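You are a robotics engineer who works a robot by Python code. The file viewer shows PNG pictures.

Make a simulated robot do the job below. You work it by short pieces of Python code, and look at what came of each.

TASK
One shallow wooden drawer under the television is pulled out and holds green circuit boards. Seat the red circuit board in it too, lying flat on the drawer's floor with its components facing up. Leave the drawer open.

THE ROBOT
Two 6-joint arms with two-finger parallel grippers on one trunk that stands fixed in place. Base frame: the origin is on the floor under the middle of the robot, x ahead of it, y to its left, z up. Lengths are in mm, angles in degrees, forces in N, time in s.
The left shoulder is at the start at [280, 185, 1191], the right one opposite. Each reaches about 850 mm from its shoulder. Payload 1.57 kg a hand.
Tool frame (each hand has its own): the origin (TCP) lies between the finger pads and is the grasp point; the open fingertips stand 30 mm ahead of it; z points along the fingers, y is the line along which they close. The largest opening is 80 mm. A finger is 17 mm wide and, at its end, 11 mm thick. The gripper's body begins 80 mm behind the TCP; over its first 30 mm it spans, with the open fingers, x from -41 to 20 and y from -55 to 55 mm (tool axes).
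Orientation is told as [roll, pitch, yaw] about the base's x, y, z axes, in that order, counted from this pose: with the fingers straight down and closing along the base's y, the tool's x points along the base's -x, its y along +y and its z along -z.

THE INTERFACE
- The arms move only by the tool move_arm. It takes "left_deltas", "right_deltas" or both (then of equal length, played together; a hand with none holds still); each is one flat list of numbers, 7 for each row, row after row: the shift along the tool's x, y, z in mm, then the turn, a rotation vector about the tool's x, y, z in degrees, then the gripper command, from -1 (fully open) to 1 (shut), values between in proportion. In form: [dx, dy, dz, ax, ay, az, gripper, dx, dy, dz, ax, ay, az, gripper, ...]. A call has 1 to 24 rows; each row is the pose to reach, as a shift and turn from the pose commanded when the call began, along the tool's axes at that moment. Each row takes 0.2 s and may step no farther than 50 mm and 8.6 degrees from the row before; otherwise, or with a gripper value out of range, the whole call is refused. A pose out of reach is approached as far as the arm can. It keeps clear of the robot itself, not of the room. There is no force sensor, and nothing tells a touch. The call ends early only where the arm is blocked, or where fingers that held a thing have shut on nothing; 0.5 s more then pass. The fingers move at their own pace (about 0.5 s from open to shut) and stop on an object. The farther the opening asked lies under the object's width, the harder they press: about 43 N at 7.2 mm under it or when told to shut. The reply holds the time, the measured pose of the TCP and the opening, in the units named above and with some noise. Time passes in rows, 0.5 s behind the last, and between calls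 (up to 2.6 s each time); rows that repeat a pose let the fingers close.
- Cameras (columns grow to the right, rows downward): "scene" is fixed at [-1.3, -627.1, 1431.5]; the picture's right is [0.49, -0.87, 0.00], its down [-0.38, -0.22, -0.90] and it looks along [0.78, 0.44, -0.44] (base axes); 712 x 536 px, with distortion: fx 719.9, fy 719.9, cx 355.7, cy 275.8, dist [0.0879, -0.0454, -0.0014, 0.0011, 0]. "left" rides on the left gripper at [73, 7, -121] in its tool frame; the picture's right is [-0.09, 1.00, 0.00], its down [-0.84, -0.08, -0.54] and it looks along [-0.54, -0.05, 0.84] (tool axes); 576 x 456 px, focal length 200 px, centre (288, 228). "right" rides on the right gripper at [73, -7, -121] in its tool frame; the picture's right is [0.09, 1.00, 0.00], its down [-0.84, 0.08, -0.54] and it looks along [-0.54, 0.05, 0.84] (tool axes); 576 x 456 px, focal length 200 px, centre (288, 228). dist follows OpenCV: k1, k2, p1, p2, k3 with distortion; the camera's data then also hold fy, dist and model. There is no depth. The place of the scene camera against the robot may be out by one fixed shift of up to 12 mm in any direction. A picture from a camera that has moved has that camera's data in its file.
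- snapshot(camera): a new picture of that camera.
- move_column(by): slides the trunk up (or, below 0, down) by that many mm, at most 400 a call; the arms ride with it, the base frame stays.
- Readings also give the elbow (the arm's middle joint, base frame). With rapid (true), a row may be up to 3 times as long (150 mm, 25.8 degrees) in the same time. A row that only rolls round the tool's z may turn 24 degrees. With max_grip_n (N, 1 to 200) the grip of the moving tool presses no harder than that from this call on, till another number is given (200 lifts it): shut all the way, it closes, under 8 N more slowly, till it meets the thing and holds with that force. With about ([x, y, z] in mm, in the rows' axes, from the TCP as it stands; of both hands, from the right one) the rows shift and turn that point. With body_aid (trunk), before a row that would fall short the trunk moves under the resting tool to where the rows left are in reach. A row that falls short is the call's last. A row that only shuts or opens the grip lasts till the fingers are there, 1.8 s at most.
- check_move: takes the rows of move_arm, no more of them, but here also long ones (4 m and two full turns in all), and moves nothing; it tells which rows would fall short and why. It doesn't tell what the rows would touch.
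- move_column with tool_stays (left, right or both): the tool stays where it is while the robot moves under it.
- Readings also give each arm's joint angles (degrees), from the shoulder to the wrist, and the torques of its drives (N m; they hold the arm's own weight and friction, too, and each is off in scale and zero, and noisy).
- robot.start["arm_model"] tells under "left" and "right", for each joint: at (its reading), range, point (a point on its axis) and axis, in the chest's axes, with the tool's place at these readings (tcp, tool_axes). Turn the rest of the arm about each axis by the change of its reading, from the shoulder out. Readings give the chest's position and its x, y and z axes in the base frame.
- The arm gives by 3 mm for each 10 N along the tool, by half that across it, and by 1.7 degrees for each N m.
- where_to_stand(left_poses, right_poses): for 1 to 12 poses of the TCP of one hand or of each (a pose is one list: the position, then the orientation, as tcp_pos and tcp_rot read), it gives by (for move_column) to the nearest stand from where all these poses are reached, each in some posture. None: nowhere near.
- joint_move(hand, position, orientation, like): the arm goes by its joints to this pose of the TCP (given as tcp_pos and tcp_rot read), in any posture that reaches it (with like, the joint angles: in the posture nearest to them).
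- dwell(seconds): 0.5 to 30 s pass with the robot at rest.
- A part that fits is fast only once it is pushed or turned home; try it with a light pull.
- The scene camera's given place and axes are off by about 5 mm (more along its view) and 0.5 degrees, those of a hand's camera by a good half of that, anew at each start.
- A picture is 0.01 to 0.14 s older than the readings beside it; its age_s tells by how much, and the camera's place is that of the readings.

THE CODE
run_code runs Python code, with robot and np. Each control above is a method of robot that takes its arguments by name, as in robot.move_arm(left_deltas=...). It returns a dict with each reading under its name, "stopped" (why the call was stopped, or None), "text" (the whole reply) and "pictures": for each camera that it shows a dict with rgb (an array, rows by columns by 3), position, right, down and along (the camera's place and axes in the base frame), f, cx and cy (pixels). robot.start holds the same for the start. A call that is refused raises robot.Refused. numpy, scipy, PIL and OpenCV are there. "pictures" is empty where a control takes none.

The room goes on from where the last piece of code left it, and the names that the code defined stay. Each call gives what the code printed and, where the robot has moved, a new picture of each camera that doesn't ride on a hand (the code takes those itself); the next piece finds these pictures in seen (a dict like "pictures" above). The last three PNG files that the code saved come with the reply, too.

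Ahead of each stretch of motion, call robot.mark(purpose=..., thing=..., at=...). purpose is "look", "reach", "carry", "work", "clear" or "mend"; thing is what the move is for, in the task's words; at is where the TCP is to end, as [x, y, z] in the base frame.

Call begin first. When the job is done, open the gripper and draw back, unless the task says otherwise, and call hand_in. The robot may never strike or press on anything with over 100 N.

Request:
begin()

```text
The code runs in /workdir/runs/start0.
time: 0.0
left_tcp_pos: [593.1, 34.9, 1251.0]
left_tcp_rot: [0.0, 0.0, 0.0]
left_width: 79.8
left_joint angles: [-25.8, 3.6, 0.0, 101.1, 0.0, 75.3, 25.8]
left_joint torques: [1.56, -8.72, 0.96, -5.52, -0.03, 0.02, -0.1]
left_elbow: [330.3, 162.1, 1515.0]
right_tcp_pos: [474.2, -382.4, 1224.6]
right_tcp_rot: [0.0, 0.1, 0.0]
right_width: 80.3
right_joint angles: [45.4, -7.5, 0.0, 118.7, 0.0, 68.8, -45.4]
right_joint torques: [-0.11, -5.22, -0.23, -5.49, -0.01, -0.04, -0.03]
right_elbow: [273.3, -177.2, 1520.8]
trunk travel left (down, up): [-786.0, 204.0]
chest position: [280.6, -1.8, 1191.1]
chest axes: [[1.0, -0.0002, -0.0001], [0.0002, 1.0, 0.0], [0.0001, 0.0, 1.0]]
at 0 s; pictures: scene
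```

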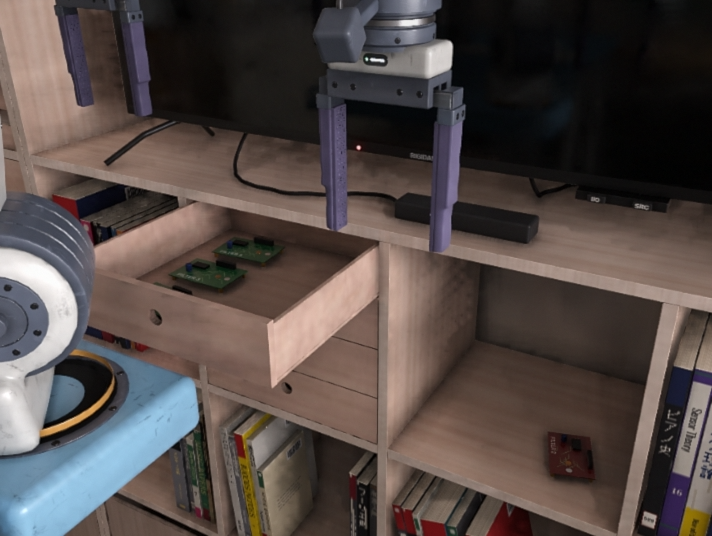

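```python
from PIL import Image
import cv2, json
print({k:v for k,v in robot.start.items() if k not in('pictures','text')})
P={}
for c in ['scene','left','right']:
    r=robot.snapshot(camera=c)
    p=r['pictures'][c]; P[c]=p
    print(c,{k:v for k,v in p.items() if k!='rgb'})
    Image.fromarray(p['rgb']).resize((p['rgb'].shape[1]*2,p['rgb'].shape[0]*2),Image.LANCZOS).save(c+'0.png')
```

```text
{'stopped': None, 'time': 0.0, 'left_tcp_pos': [593.1, 34.9, 1251.0], 'left_tcp_rot': [0.0, 0.0, 0.0], 'left_width': 79.8, 'left_joint angles': [-25.8, 3.6, 0.0, 101.1, 0.0, 75.3, 25.8], 'left_joint torques': [1.56, -8.72, 0.96, -5.52, -0.03, 0.02, -0.1], 'left_elbow': [330.3, 162.1, 1515.0], 'right_tcp_pos': [474.2, -382.4, 1224.6], 'right_tcp_rot': [0.0, 0.1, 0.0], 'right_width': 80.3, 'right_joint angles': [45.4, -7.5, 0.0, 118.7, 0.0, 68.8, -45.4], 'right_joint torques': [-0.11, -5.22, -0.23, -5.49, -0.01, -0.04, -0.03], 'right_elbow': [273.3, -177.2, 1520.8], 'trunk travel left (down, up)': [-786.0, 204.0], 'chest position': [280.6, -1.8, 1191.1], 'chest axes': [[1.0, -0.0002, -0.0001], [0.0002, 1.0, 0.0], [0.0001, 0.0, 1.0]], 'arm_model': {'left': {'at': [-25.85, 3.63, 0.0, 101.1, 0.0, 75.26, 25.83], 'range': [[-112.0, 112.0], [-18.0, 155.0], [0.0, 0.0], [2.0, 147.0], [-164.0, 164.0], [-115.0, 115.0], [-172.0, 172.0]], 'point': [[-0.1, 185.0, -99.9], [-0.1, 185.0, 0.1], [5.5, 182.3, 98.5], [50.5, 160.5, 325.8], [139.8, 117.3, 336.4], [312.3, 33.7, 286.0], [312.3, 33.7, 216.0]], 'axis': [[-0.0001, 0.0, 1.0], [0.4359, 0.9, 0.0], [0.0, 0.0, 0.0], [0.4359, 0.9, 0.0], [-0.8704, 0.4216, 0.2543], [0.436, 0.9, 0.0001], [-0.0001, 0.0, 1.0]], 'slides': [False, False, False, False, False, False, False], 'tcp': [312.3, 33.7, 61.0], 'tool_axes': [[-1.0, 0.0002, -0.0001], [0.0002, 1.0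, 0.0], [0.0001, 0.0, -1.0]]}, 'right': {'at': [45.39, -7.53, 0.0, 118.73, 0.02, 68.8, -45.41], 'range': [[-112.0, 112.0], [-18.0, 155.0], [0.0, 0.0], [2.0, 147.0], [-164.0, 164.0], [-115.0, 115.0], [-172.0, 172.0]], 'point': [[-0.1, -185.0, -99.9], [-0.1, -185.0, 0.1], [-9.2, -175.8, 97.9], [-5.6, -179.3, 330.5], [64.4, -250.4, 329.9], [194.2, -381.9, 258.3], [194.2, -381.9, 188.3]], 'axis': [[0.0001, 0.0, -1.0], [0.7119, 0.7023, 0.0], [0.0, 0.0, 0.0], [0.7119, 0.7023, 0.0], [0.6548, -0.6637, -0.3616], [0.712, 0.7022, 0.0004], [0.0004, 0.0002, -1.0]], 'slides': [False, False, False, False, False, False, False], 'tcp': [194.3, -381.8, 33.3], 'tool_axes': [[-1.0, -0.0002, -0.0004], [-0.0002, 1.0, 0.0002], [0.0004, 0.0002, -1.0]]}}}
scene {'position': array([-1.3000e+00, -6.2710e+02,  1.4315e+03]), 'right': array([ 0.4917, -0.8708,  0.    ]), 'down': array([-0.3816, -0.2155, -0.8988]), 'along': array([ 0.7827,  0.442 , -0.4383]), 'f': 719.9, 'cx': 355.7, 'cy': 275.8, 'fy': 719.9, 'dist': array([ 0.0879, -0.0454, -0.0014,  0.0011,  0.    ]), 'model': 'radial', 'age_s': 0.055}
left {'position': array([ 520.3,   40.2, 1373.3]), 'right': array([9.260e-02, 9.957e-01, 4.000e-04]), 'down': array([ 0.8365, -0.078 ,  0.5424]), 'along': array([ 0.54  , -0.05  , -0.8401]), 'f': 199.8, 'cx': 288.0, 'cy': 228.0, 'age_s': 0.043}
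right {'position': array([ 401.4, -387.1, 1344.6]), 'right': array([-0.0923,  0.9957,  0.001 ]), 'down': array([0.8361, 0.077 , 0.5432]), 'along': array([ 0.5408,  0.0509, -0.8396]), 'f': 199.8, 'cx': 288.0, 'cy': 228.0, 'age_s': 0.046}
at 0 s; pictures: scene0.png, left0.png, right0.png
```

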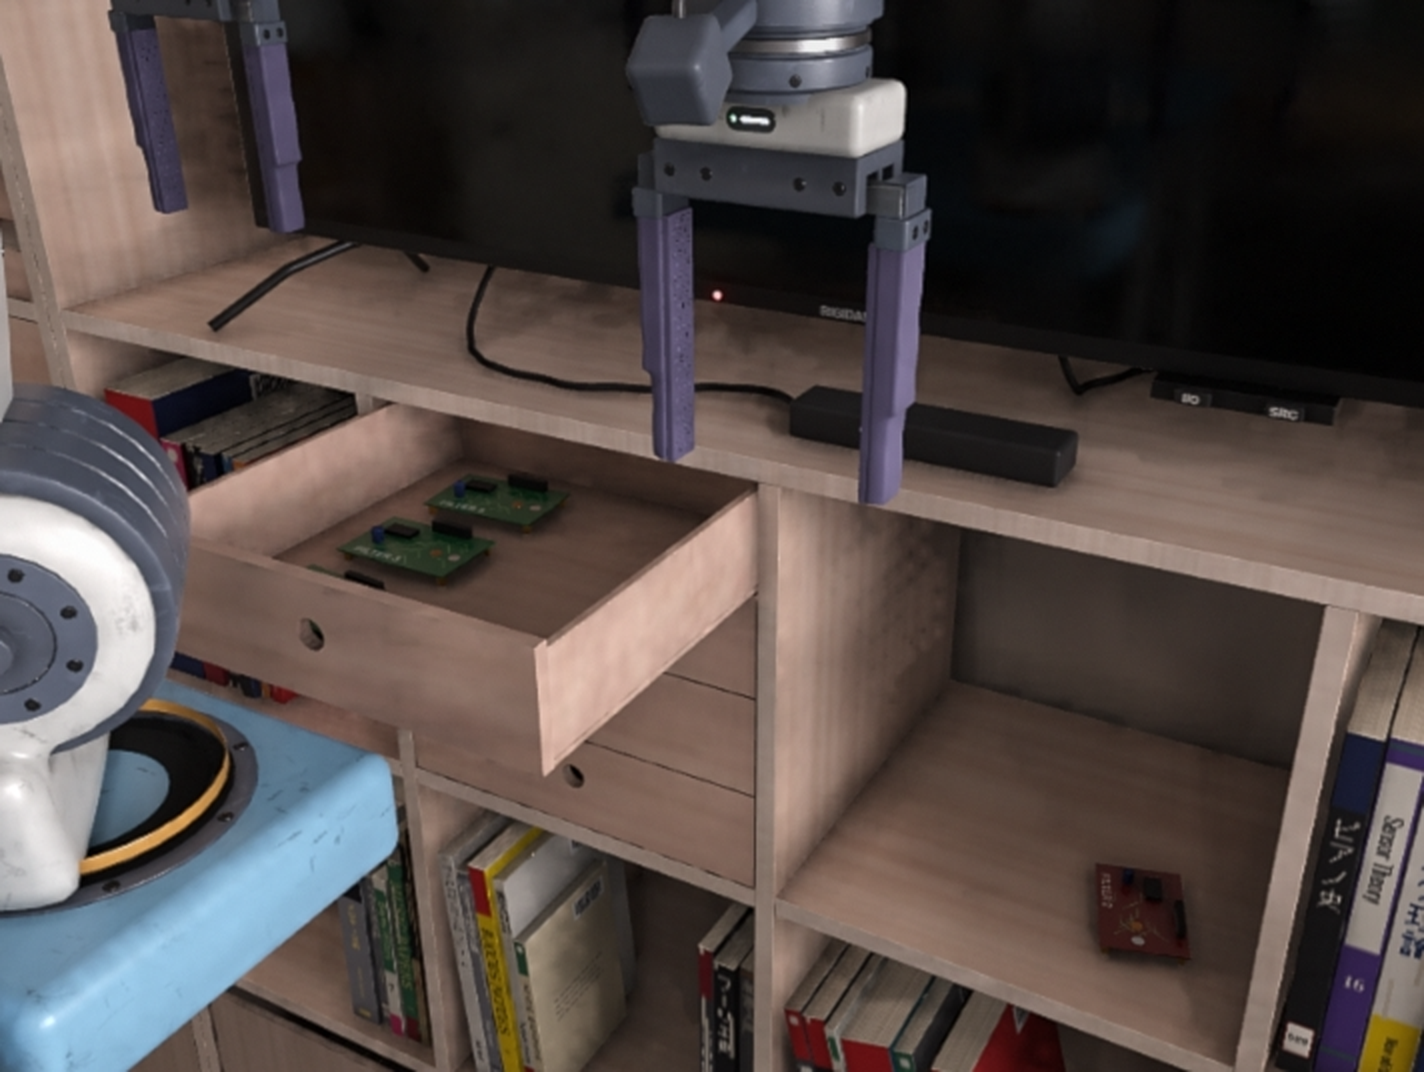

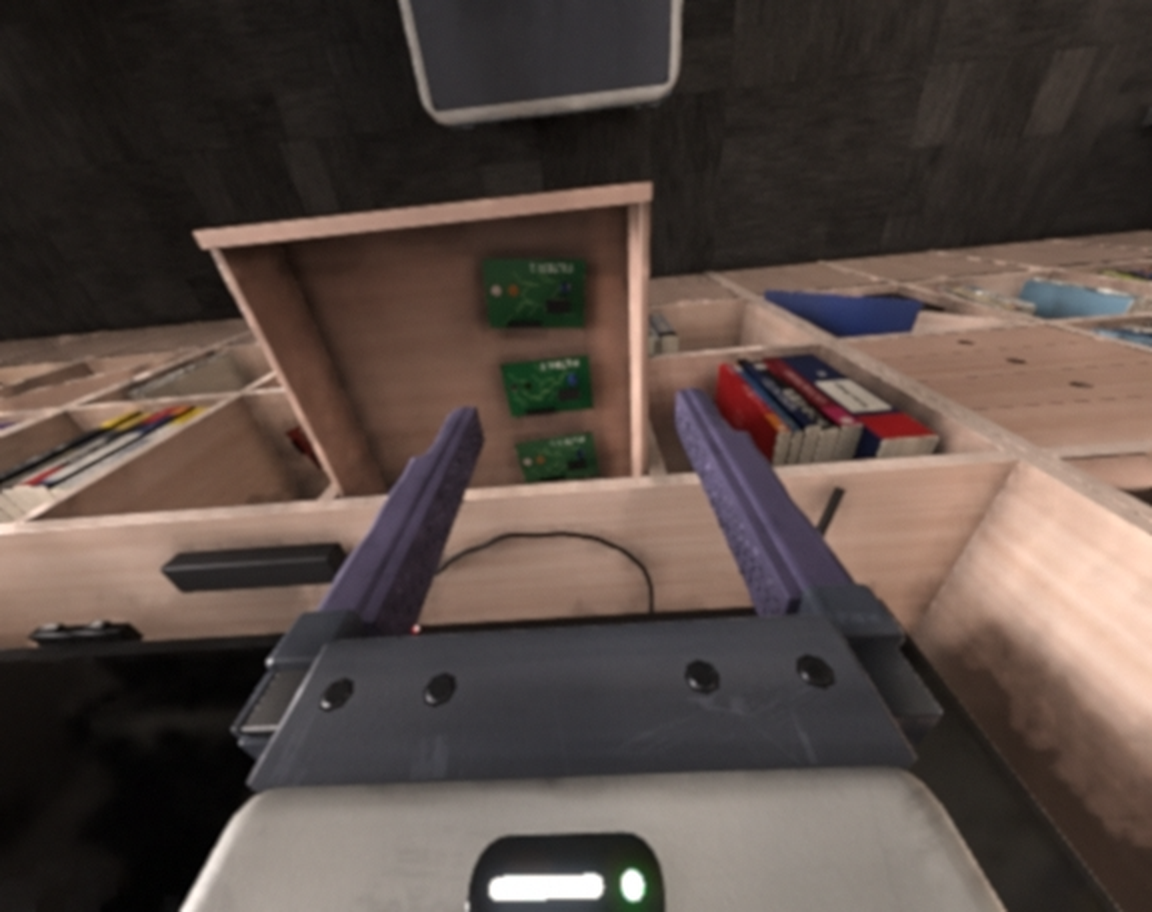

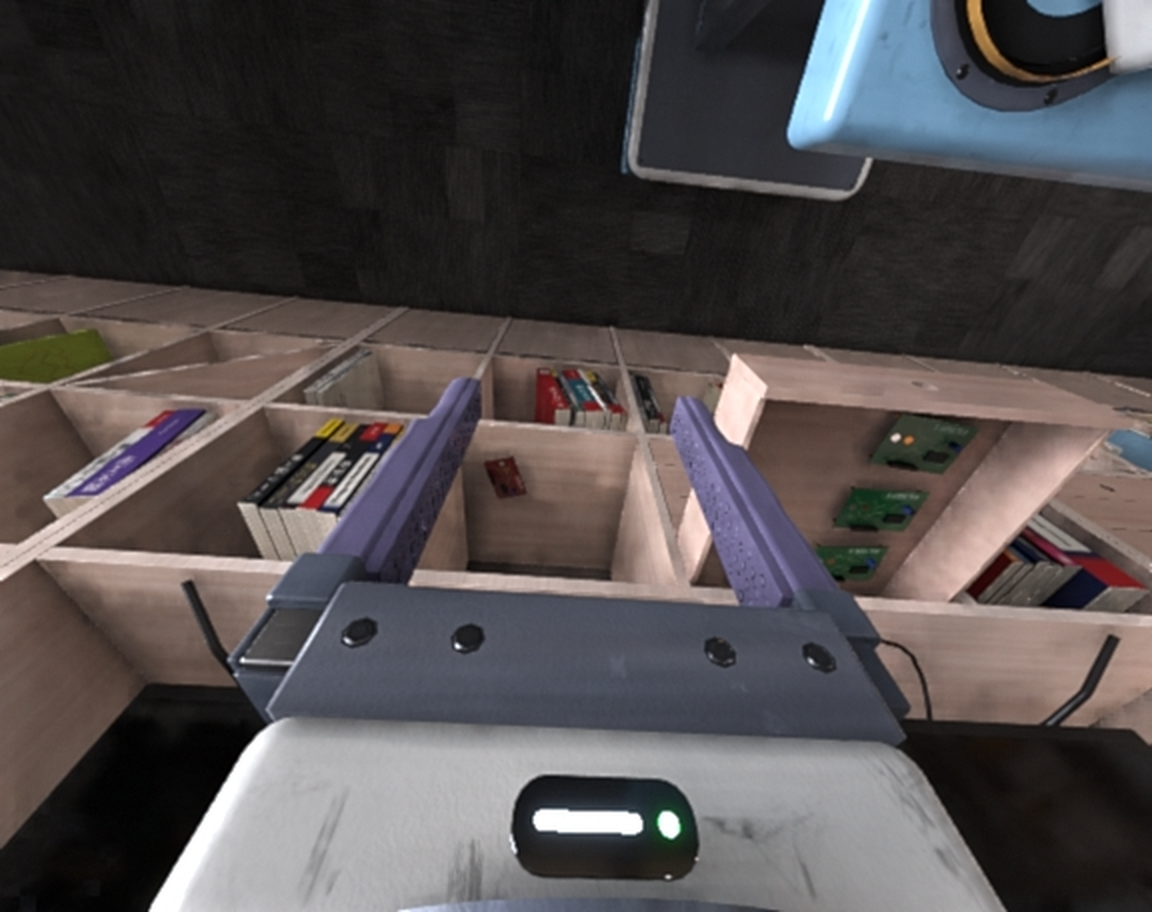

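```python
def ray(p,u,v):
    if p.get('dist') is not None:
        K=np.array([[p['f'],0,p['cx']],[0,p.get('fy',p['f']),p['cy']],[0,0,1.]])
        x,y=cv2.undistortPoints(np.array([[[u,v]]],float),K,np.array(p['dist'],float))[0,0]
    else:
        x,y=(u-p['cx'])/p['f'],(v-p['cy'])/p['f']
    d=x*np.array(p['right'])+y*np.array(p['down'])+np.array(p['along'])
    return np.array(p['position'],float),d/np.linalg.norm(d)
def proj(p,X):
    X=np.atleast_2d(np.array(X,float))-np.array(p['position'])
    c=np.stack([X@p['right'],X@p['down'],X@p['along']],1)
    K=np.array([[p['f'],0,p['cx']],[0,p.get('fy',p['f']),p['cy']],[0,0,1.]])
    d=np.array(p['dist'],float) if p.get('dist') is not None else np.zeros(5)
    return cv2.projectPoints(c,np.zeros(3),np.zeros(3),K,d)[0][:,0]
def tri(obs):
    A=np.zeros((3,3));b=np.zeros(3);R=[ray(*o) for o in obs]
    for o,d in R:
        M=np.eye(3)-np.outer(d,d);A+=M;b+=M@o
    X=np.linalg.solve(A,b)
    return X.round(1),[round(float(np.linalg.norm(np.cross(X-o,d))),1) for o,d in R]
def plane(p,u,v,axis,val):
    o,d=ray(p,u,v);return (o+d*(val-o[axis])/d[axis]).round(1)
from PIL import ImageDraw
def crop(p,box,s,name,gain=1.0,pts=None,grid=10):
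    x0,y0,x1,y1=box
    a=p['rgb'][y0:y1,x0:x1].astype(float)
    a=(255*(a/255)**(1/gain)).clip(0,255).astype(np.uint8)
    im=Image.fromarray(a).resize(((x1-x0)*s,(y1-y0)*s),Image.BICUBIC)
    d=ImageDraw.Draw(im)
    for x in range((x0+grid-1)//grid*grid,x1,grid):
        X=(x-x0+.5)*s;d.line([X,0,X,8],fill='yellow');d.text((X+2,8),str(x),fill='yellow')
    for y in range((y0+grid-1)//grid*grid,y1,grid):
        Y=(y-y0+.5)*s;d.line([0,Y,8,Y],fill='yellow');d.text((10,Y-5),str(y),fill='yellow')
    if pts is not None:
        for u,v in pts:
            X=(u-x0+.5)*s;Y=(v-y0+.5)*s;d.ellipse([X-3,Y-3,X+3,Y+3],outline='cyan')
    im.save(name)
crop(P['scene'],(530,415,615,495),12,'a.png',1.5)
crop(P['right'],(225,210,285,270),16,'b.png',1.5)
crop(P['scene'],(150,220,300,310),8,'c.png',1.5)
```

```text
at 0 s; pictures: a.png, b.png, c.png
```

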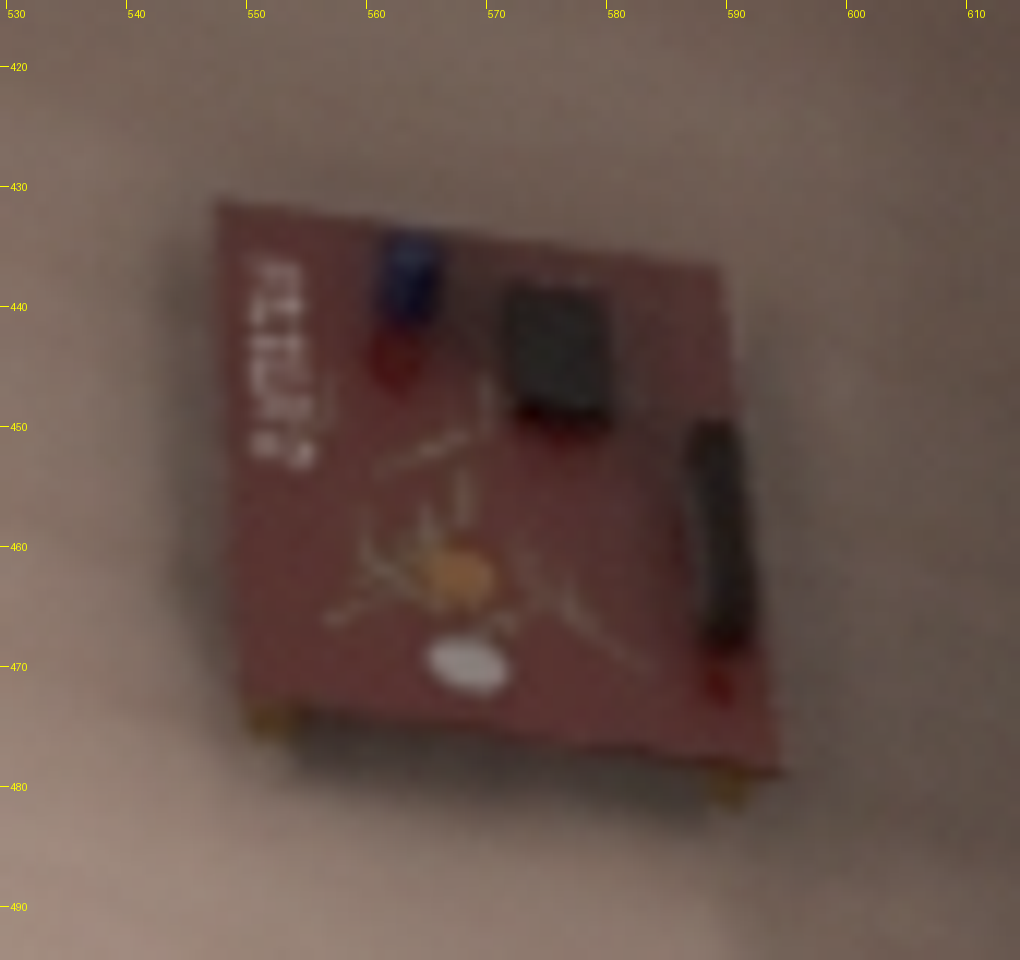

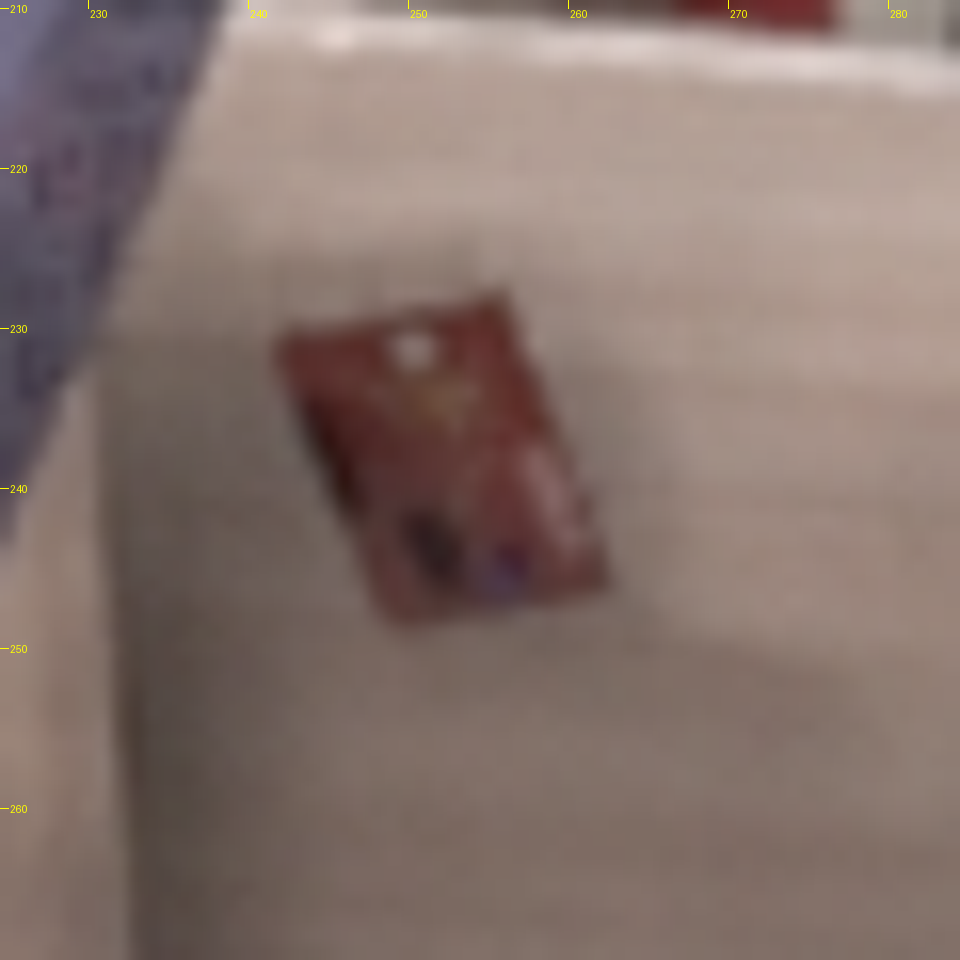

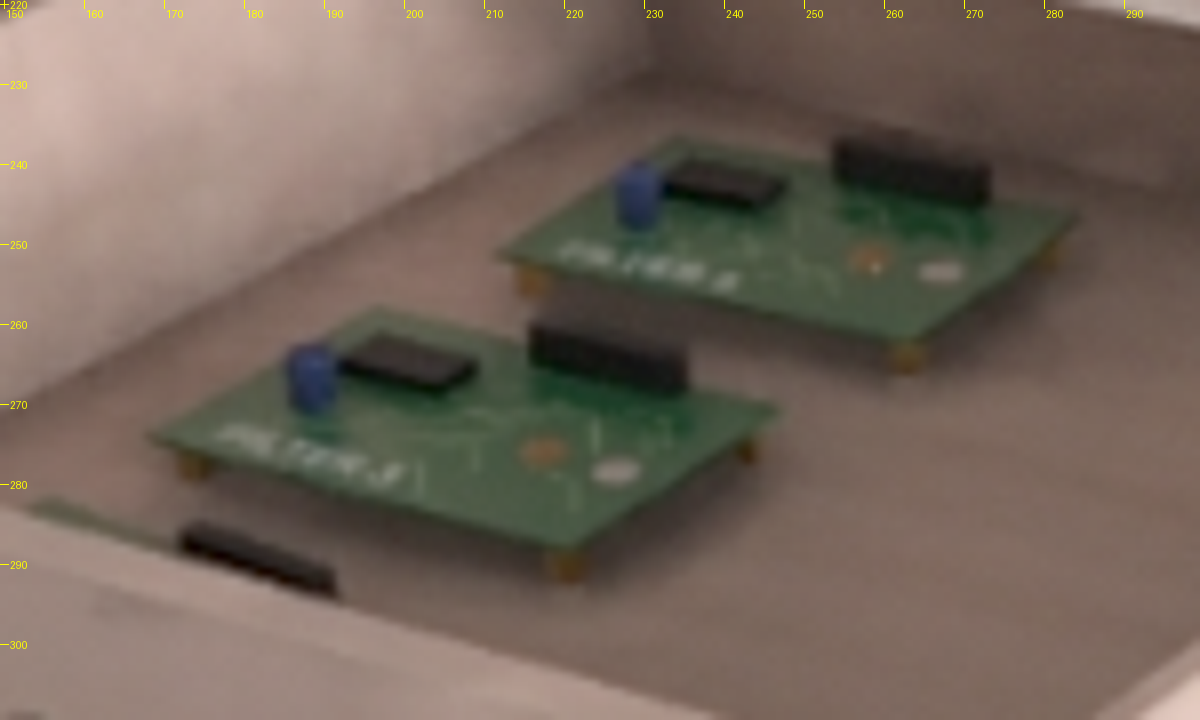

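```python
S,L,R=P['scene'],P['left'],P['right']
cs={'nl':((549.5,472.5),(256,227.5)),'nr':((595,479),(241.5,230.5)),'fr':((589.5,436.5),(249,249)),'fl':((547.3,431),(262.7,246.3))}
for k,(a,b) in cs.items(): print(k,tri([(S,*a),(R,*b)]))
crop(S,(250,220,450,470),5,'a.png',1.3)
crop(R,(290,160,440,310),7,'b.png',1.3)
crop(L,(85,80,340,260),5,'c.png',1.3)
```

```text
nl (array([ 796.9, -470.2,  753.5]), [8.3, 8.3])
nr (array([ 820.4, -524.3,  747. ]), [9.9, 9.9])
fr (array([ 900.6, -497.8,  751.8]), [10.3, 10.3])
fl (array([ 874.8, -444.3,  759.4]), [8.7, 8.7])
at 0 s; pictures: a.png, b.png, c.png
```

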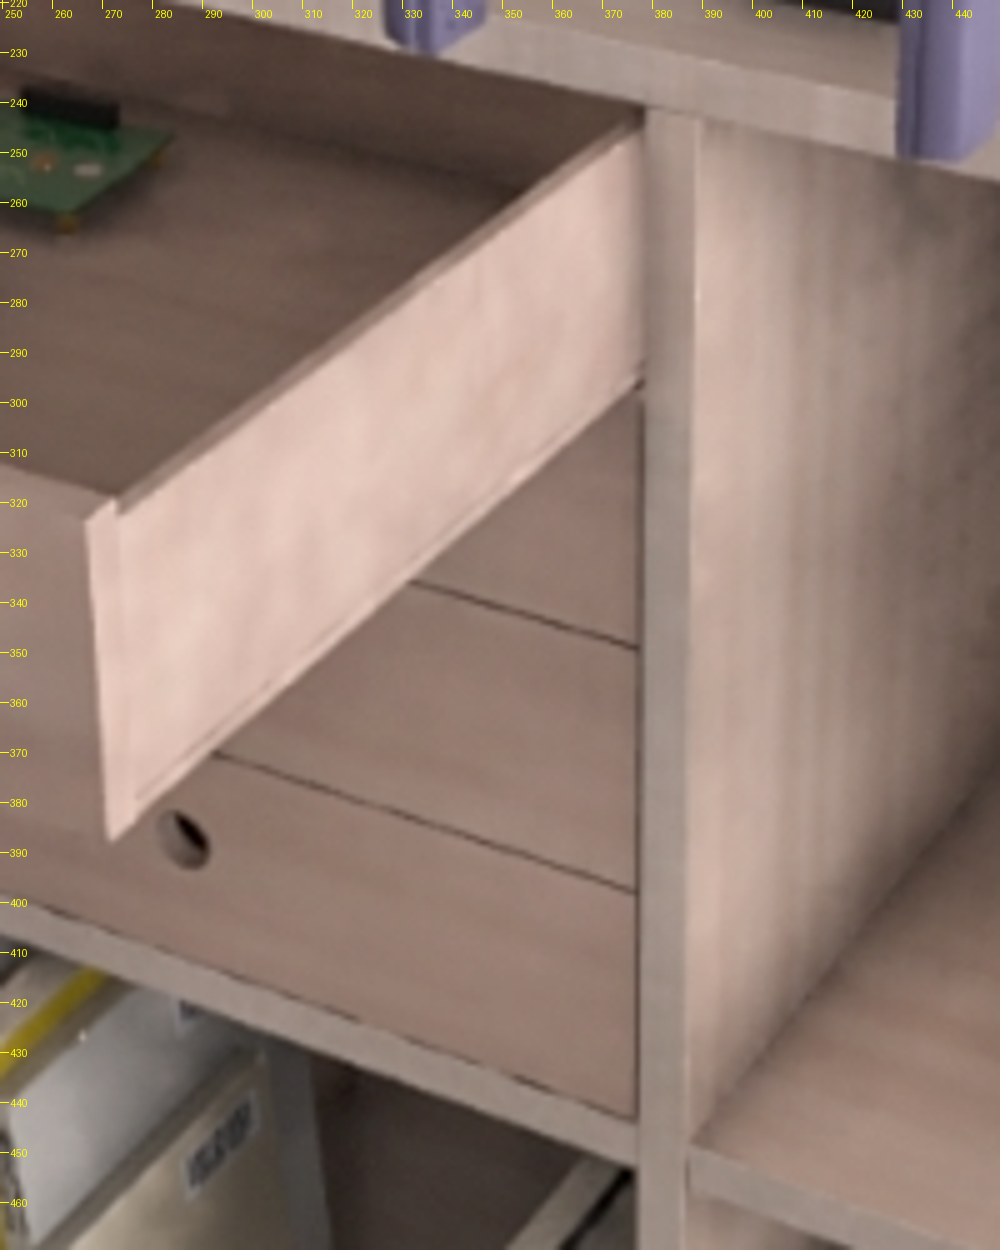

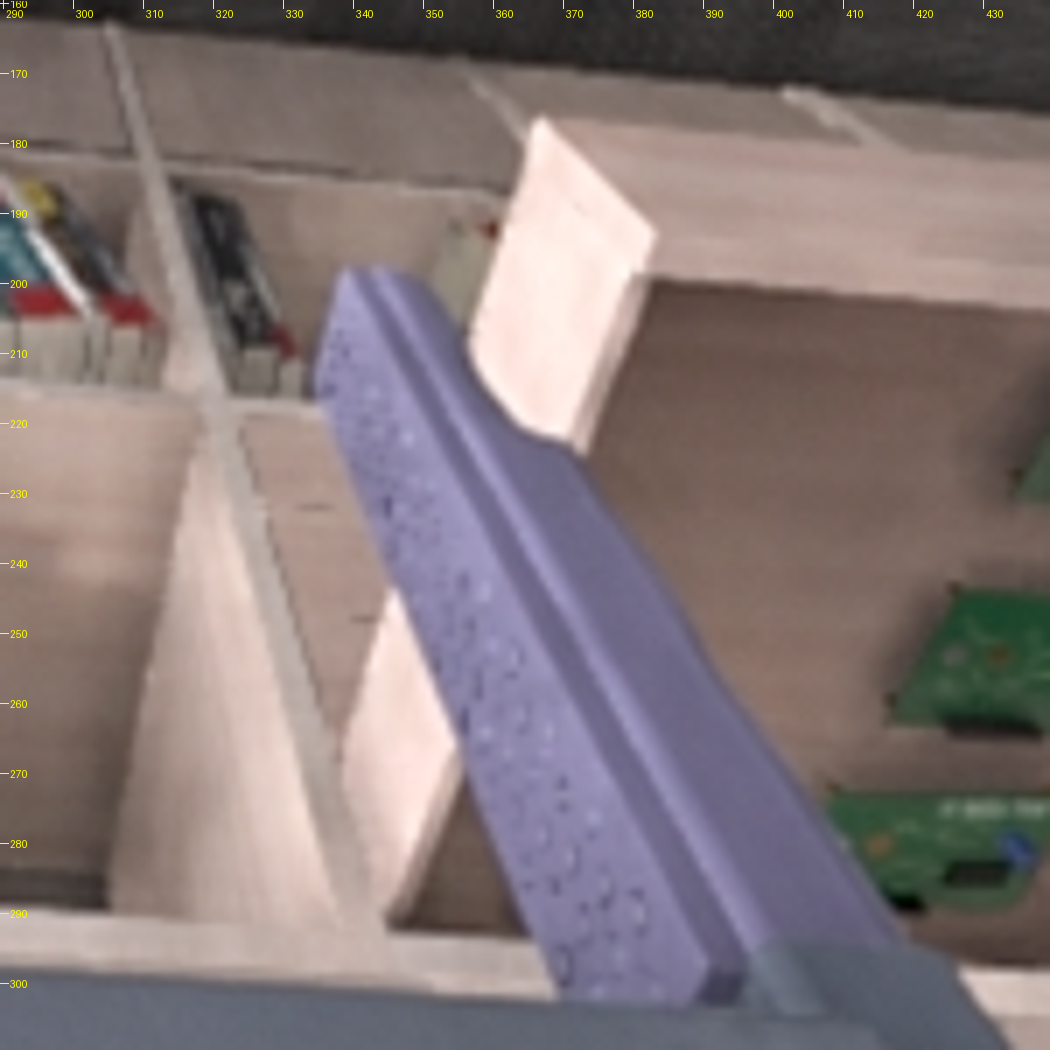

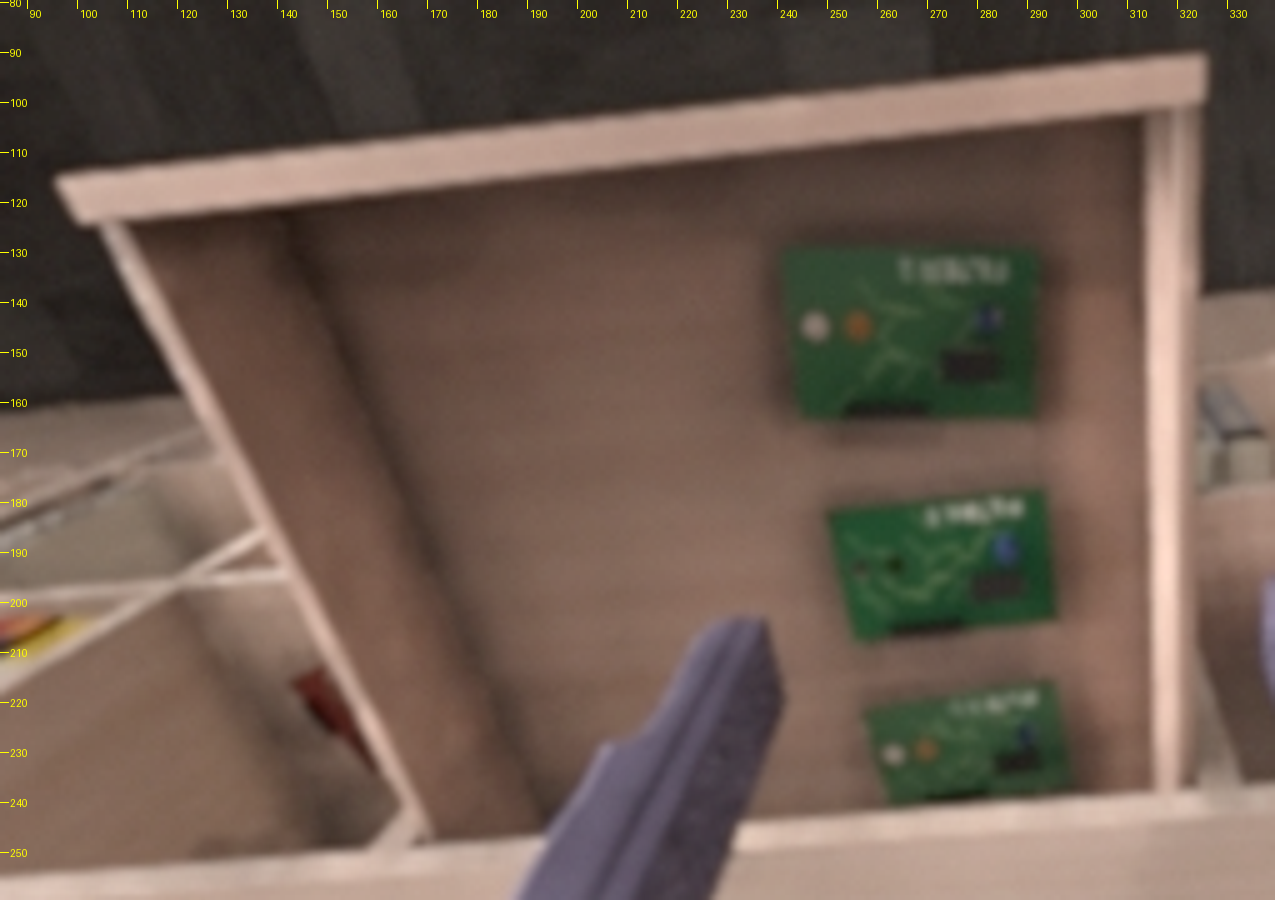

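```python
crop(R,(400,180,576,320),7,'a.png',1.3)
crop(S,(300,170,480,270),7,'b.png',1.3)
crop(S,(440,240,712,536),4,'c.png',1.3,grid=20)
```

```text
at 0 s; pictures: a.png, b.png, c.png
```

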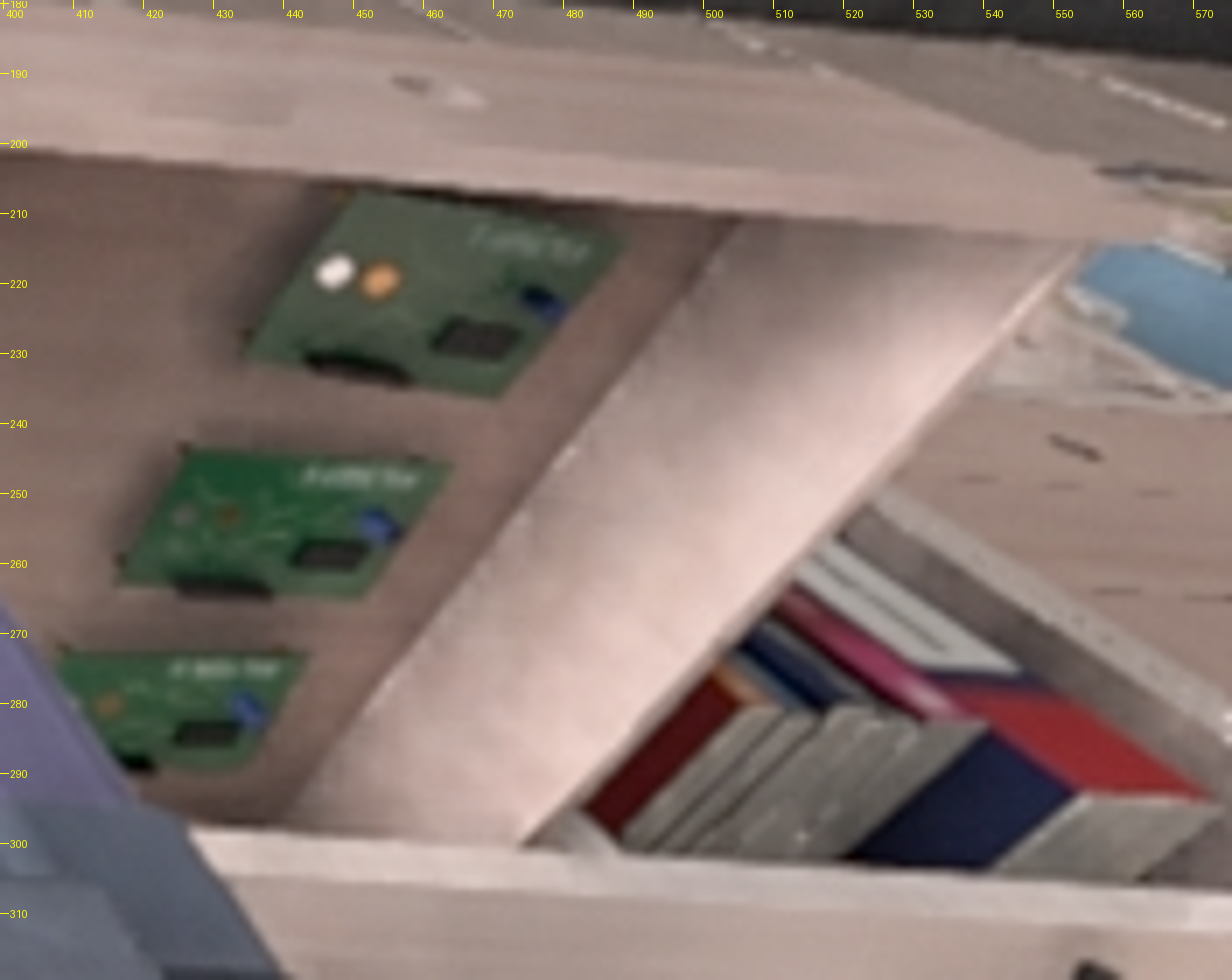

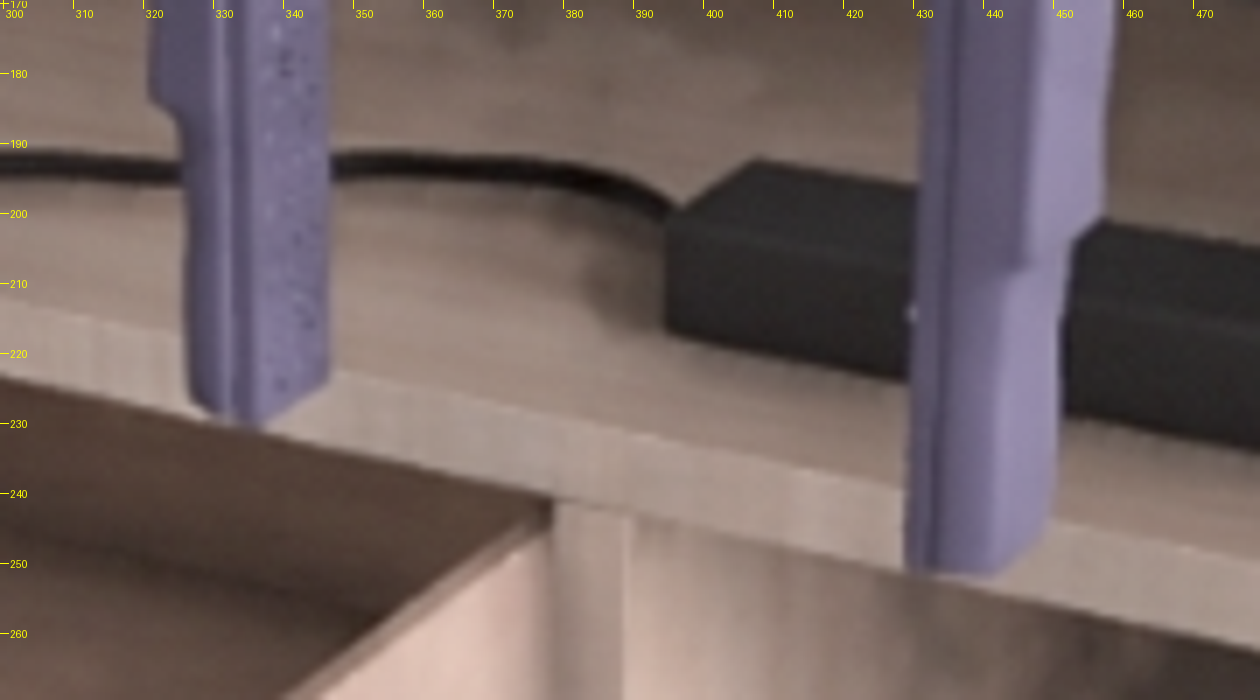

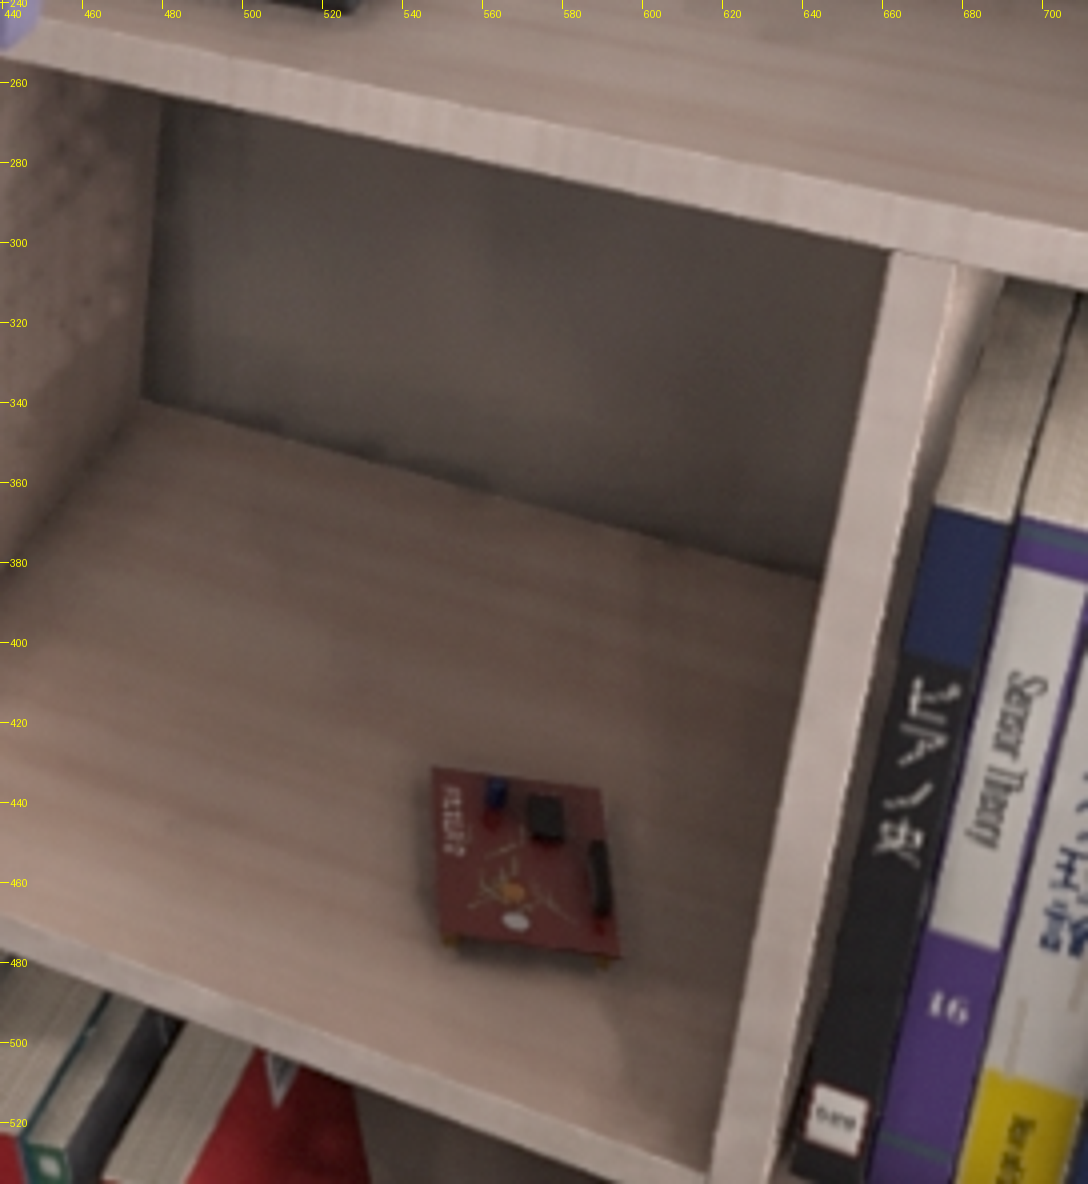

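```python
crop(S,(50,60,250,290),5,'a.png',1.3)
crop(R,(190,170,350,310),7,'b.png',1.3)
crop(L,(0,150,200,290),6,'c.png',1.3)
```

```text
at 0 s; pictures: a.png, b.png, c.png
```

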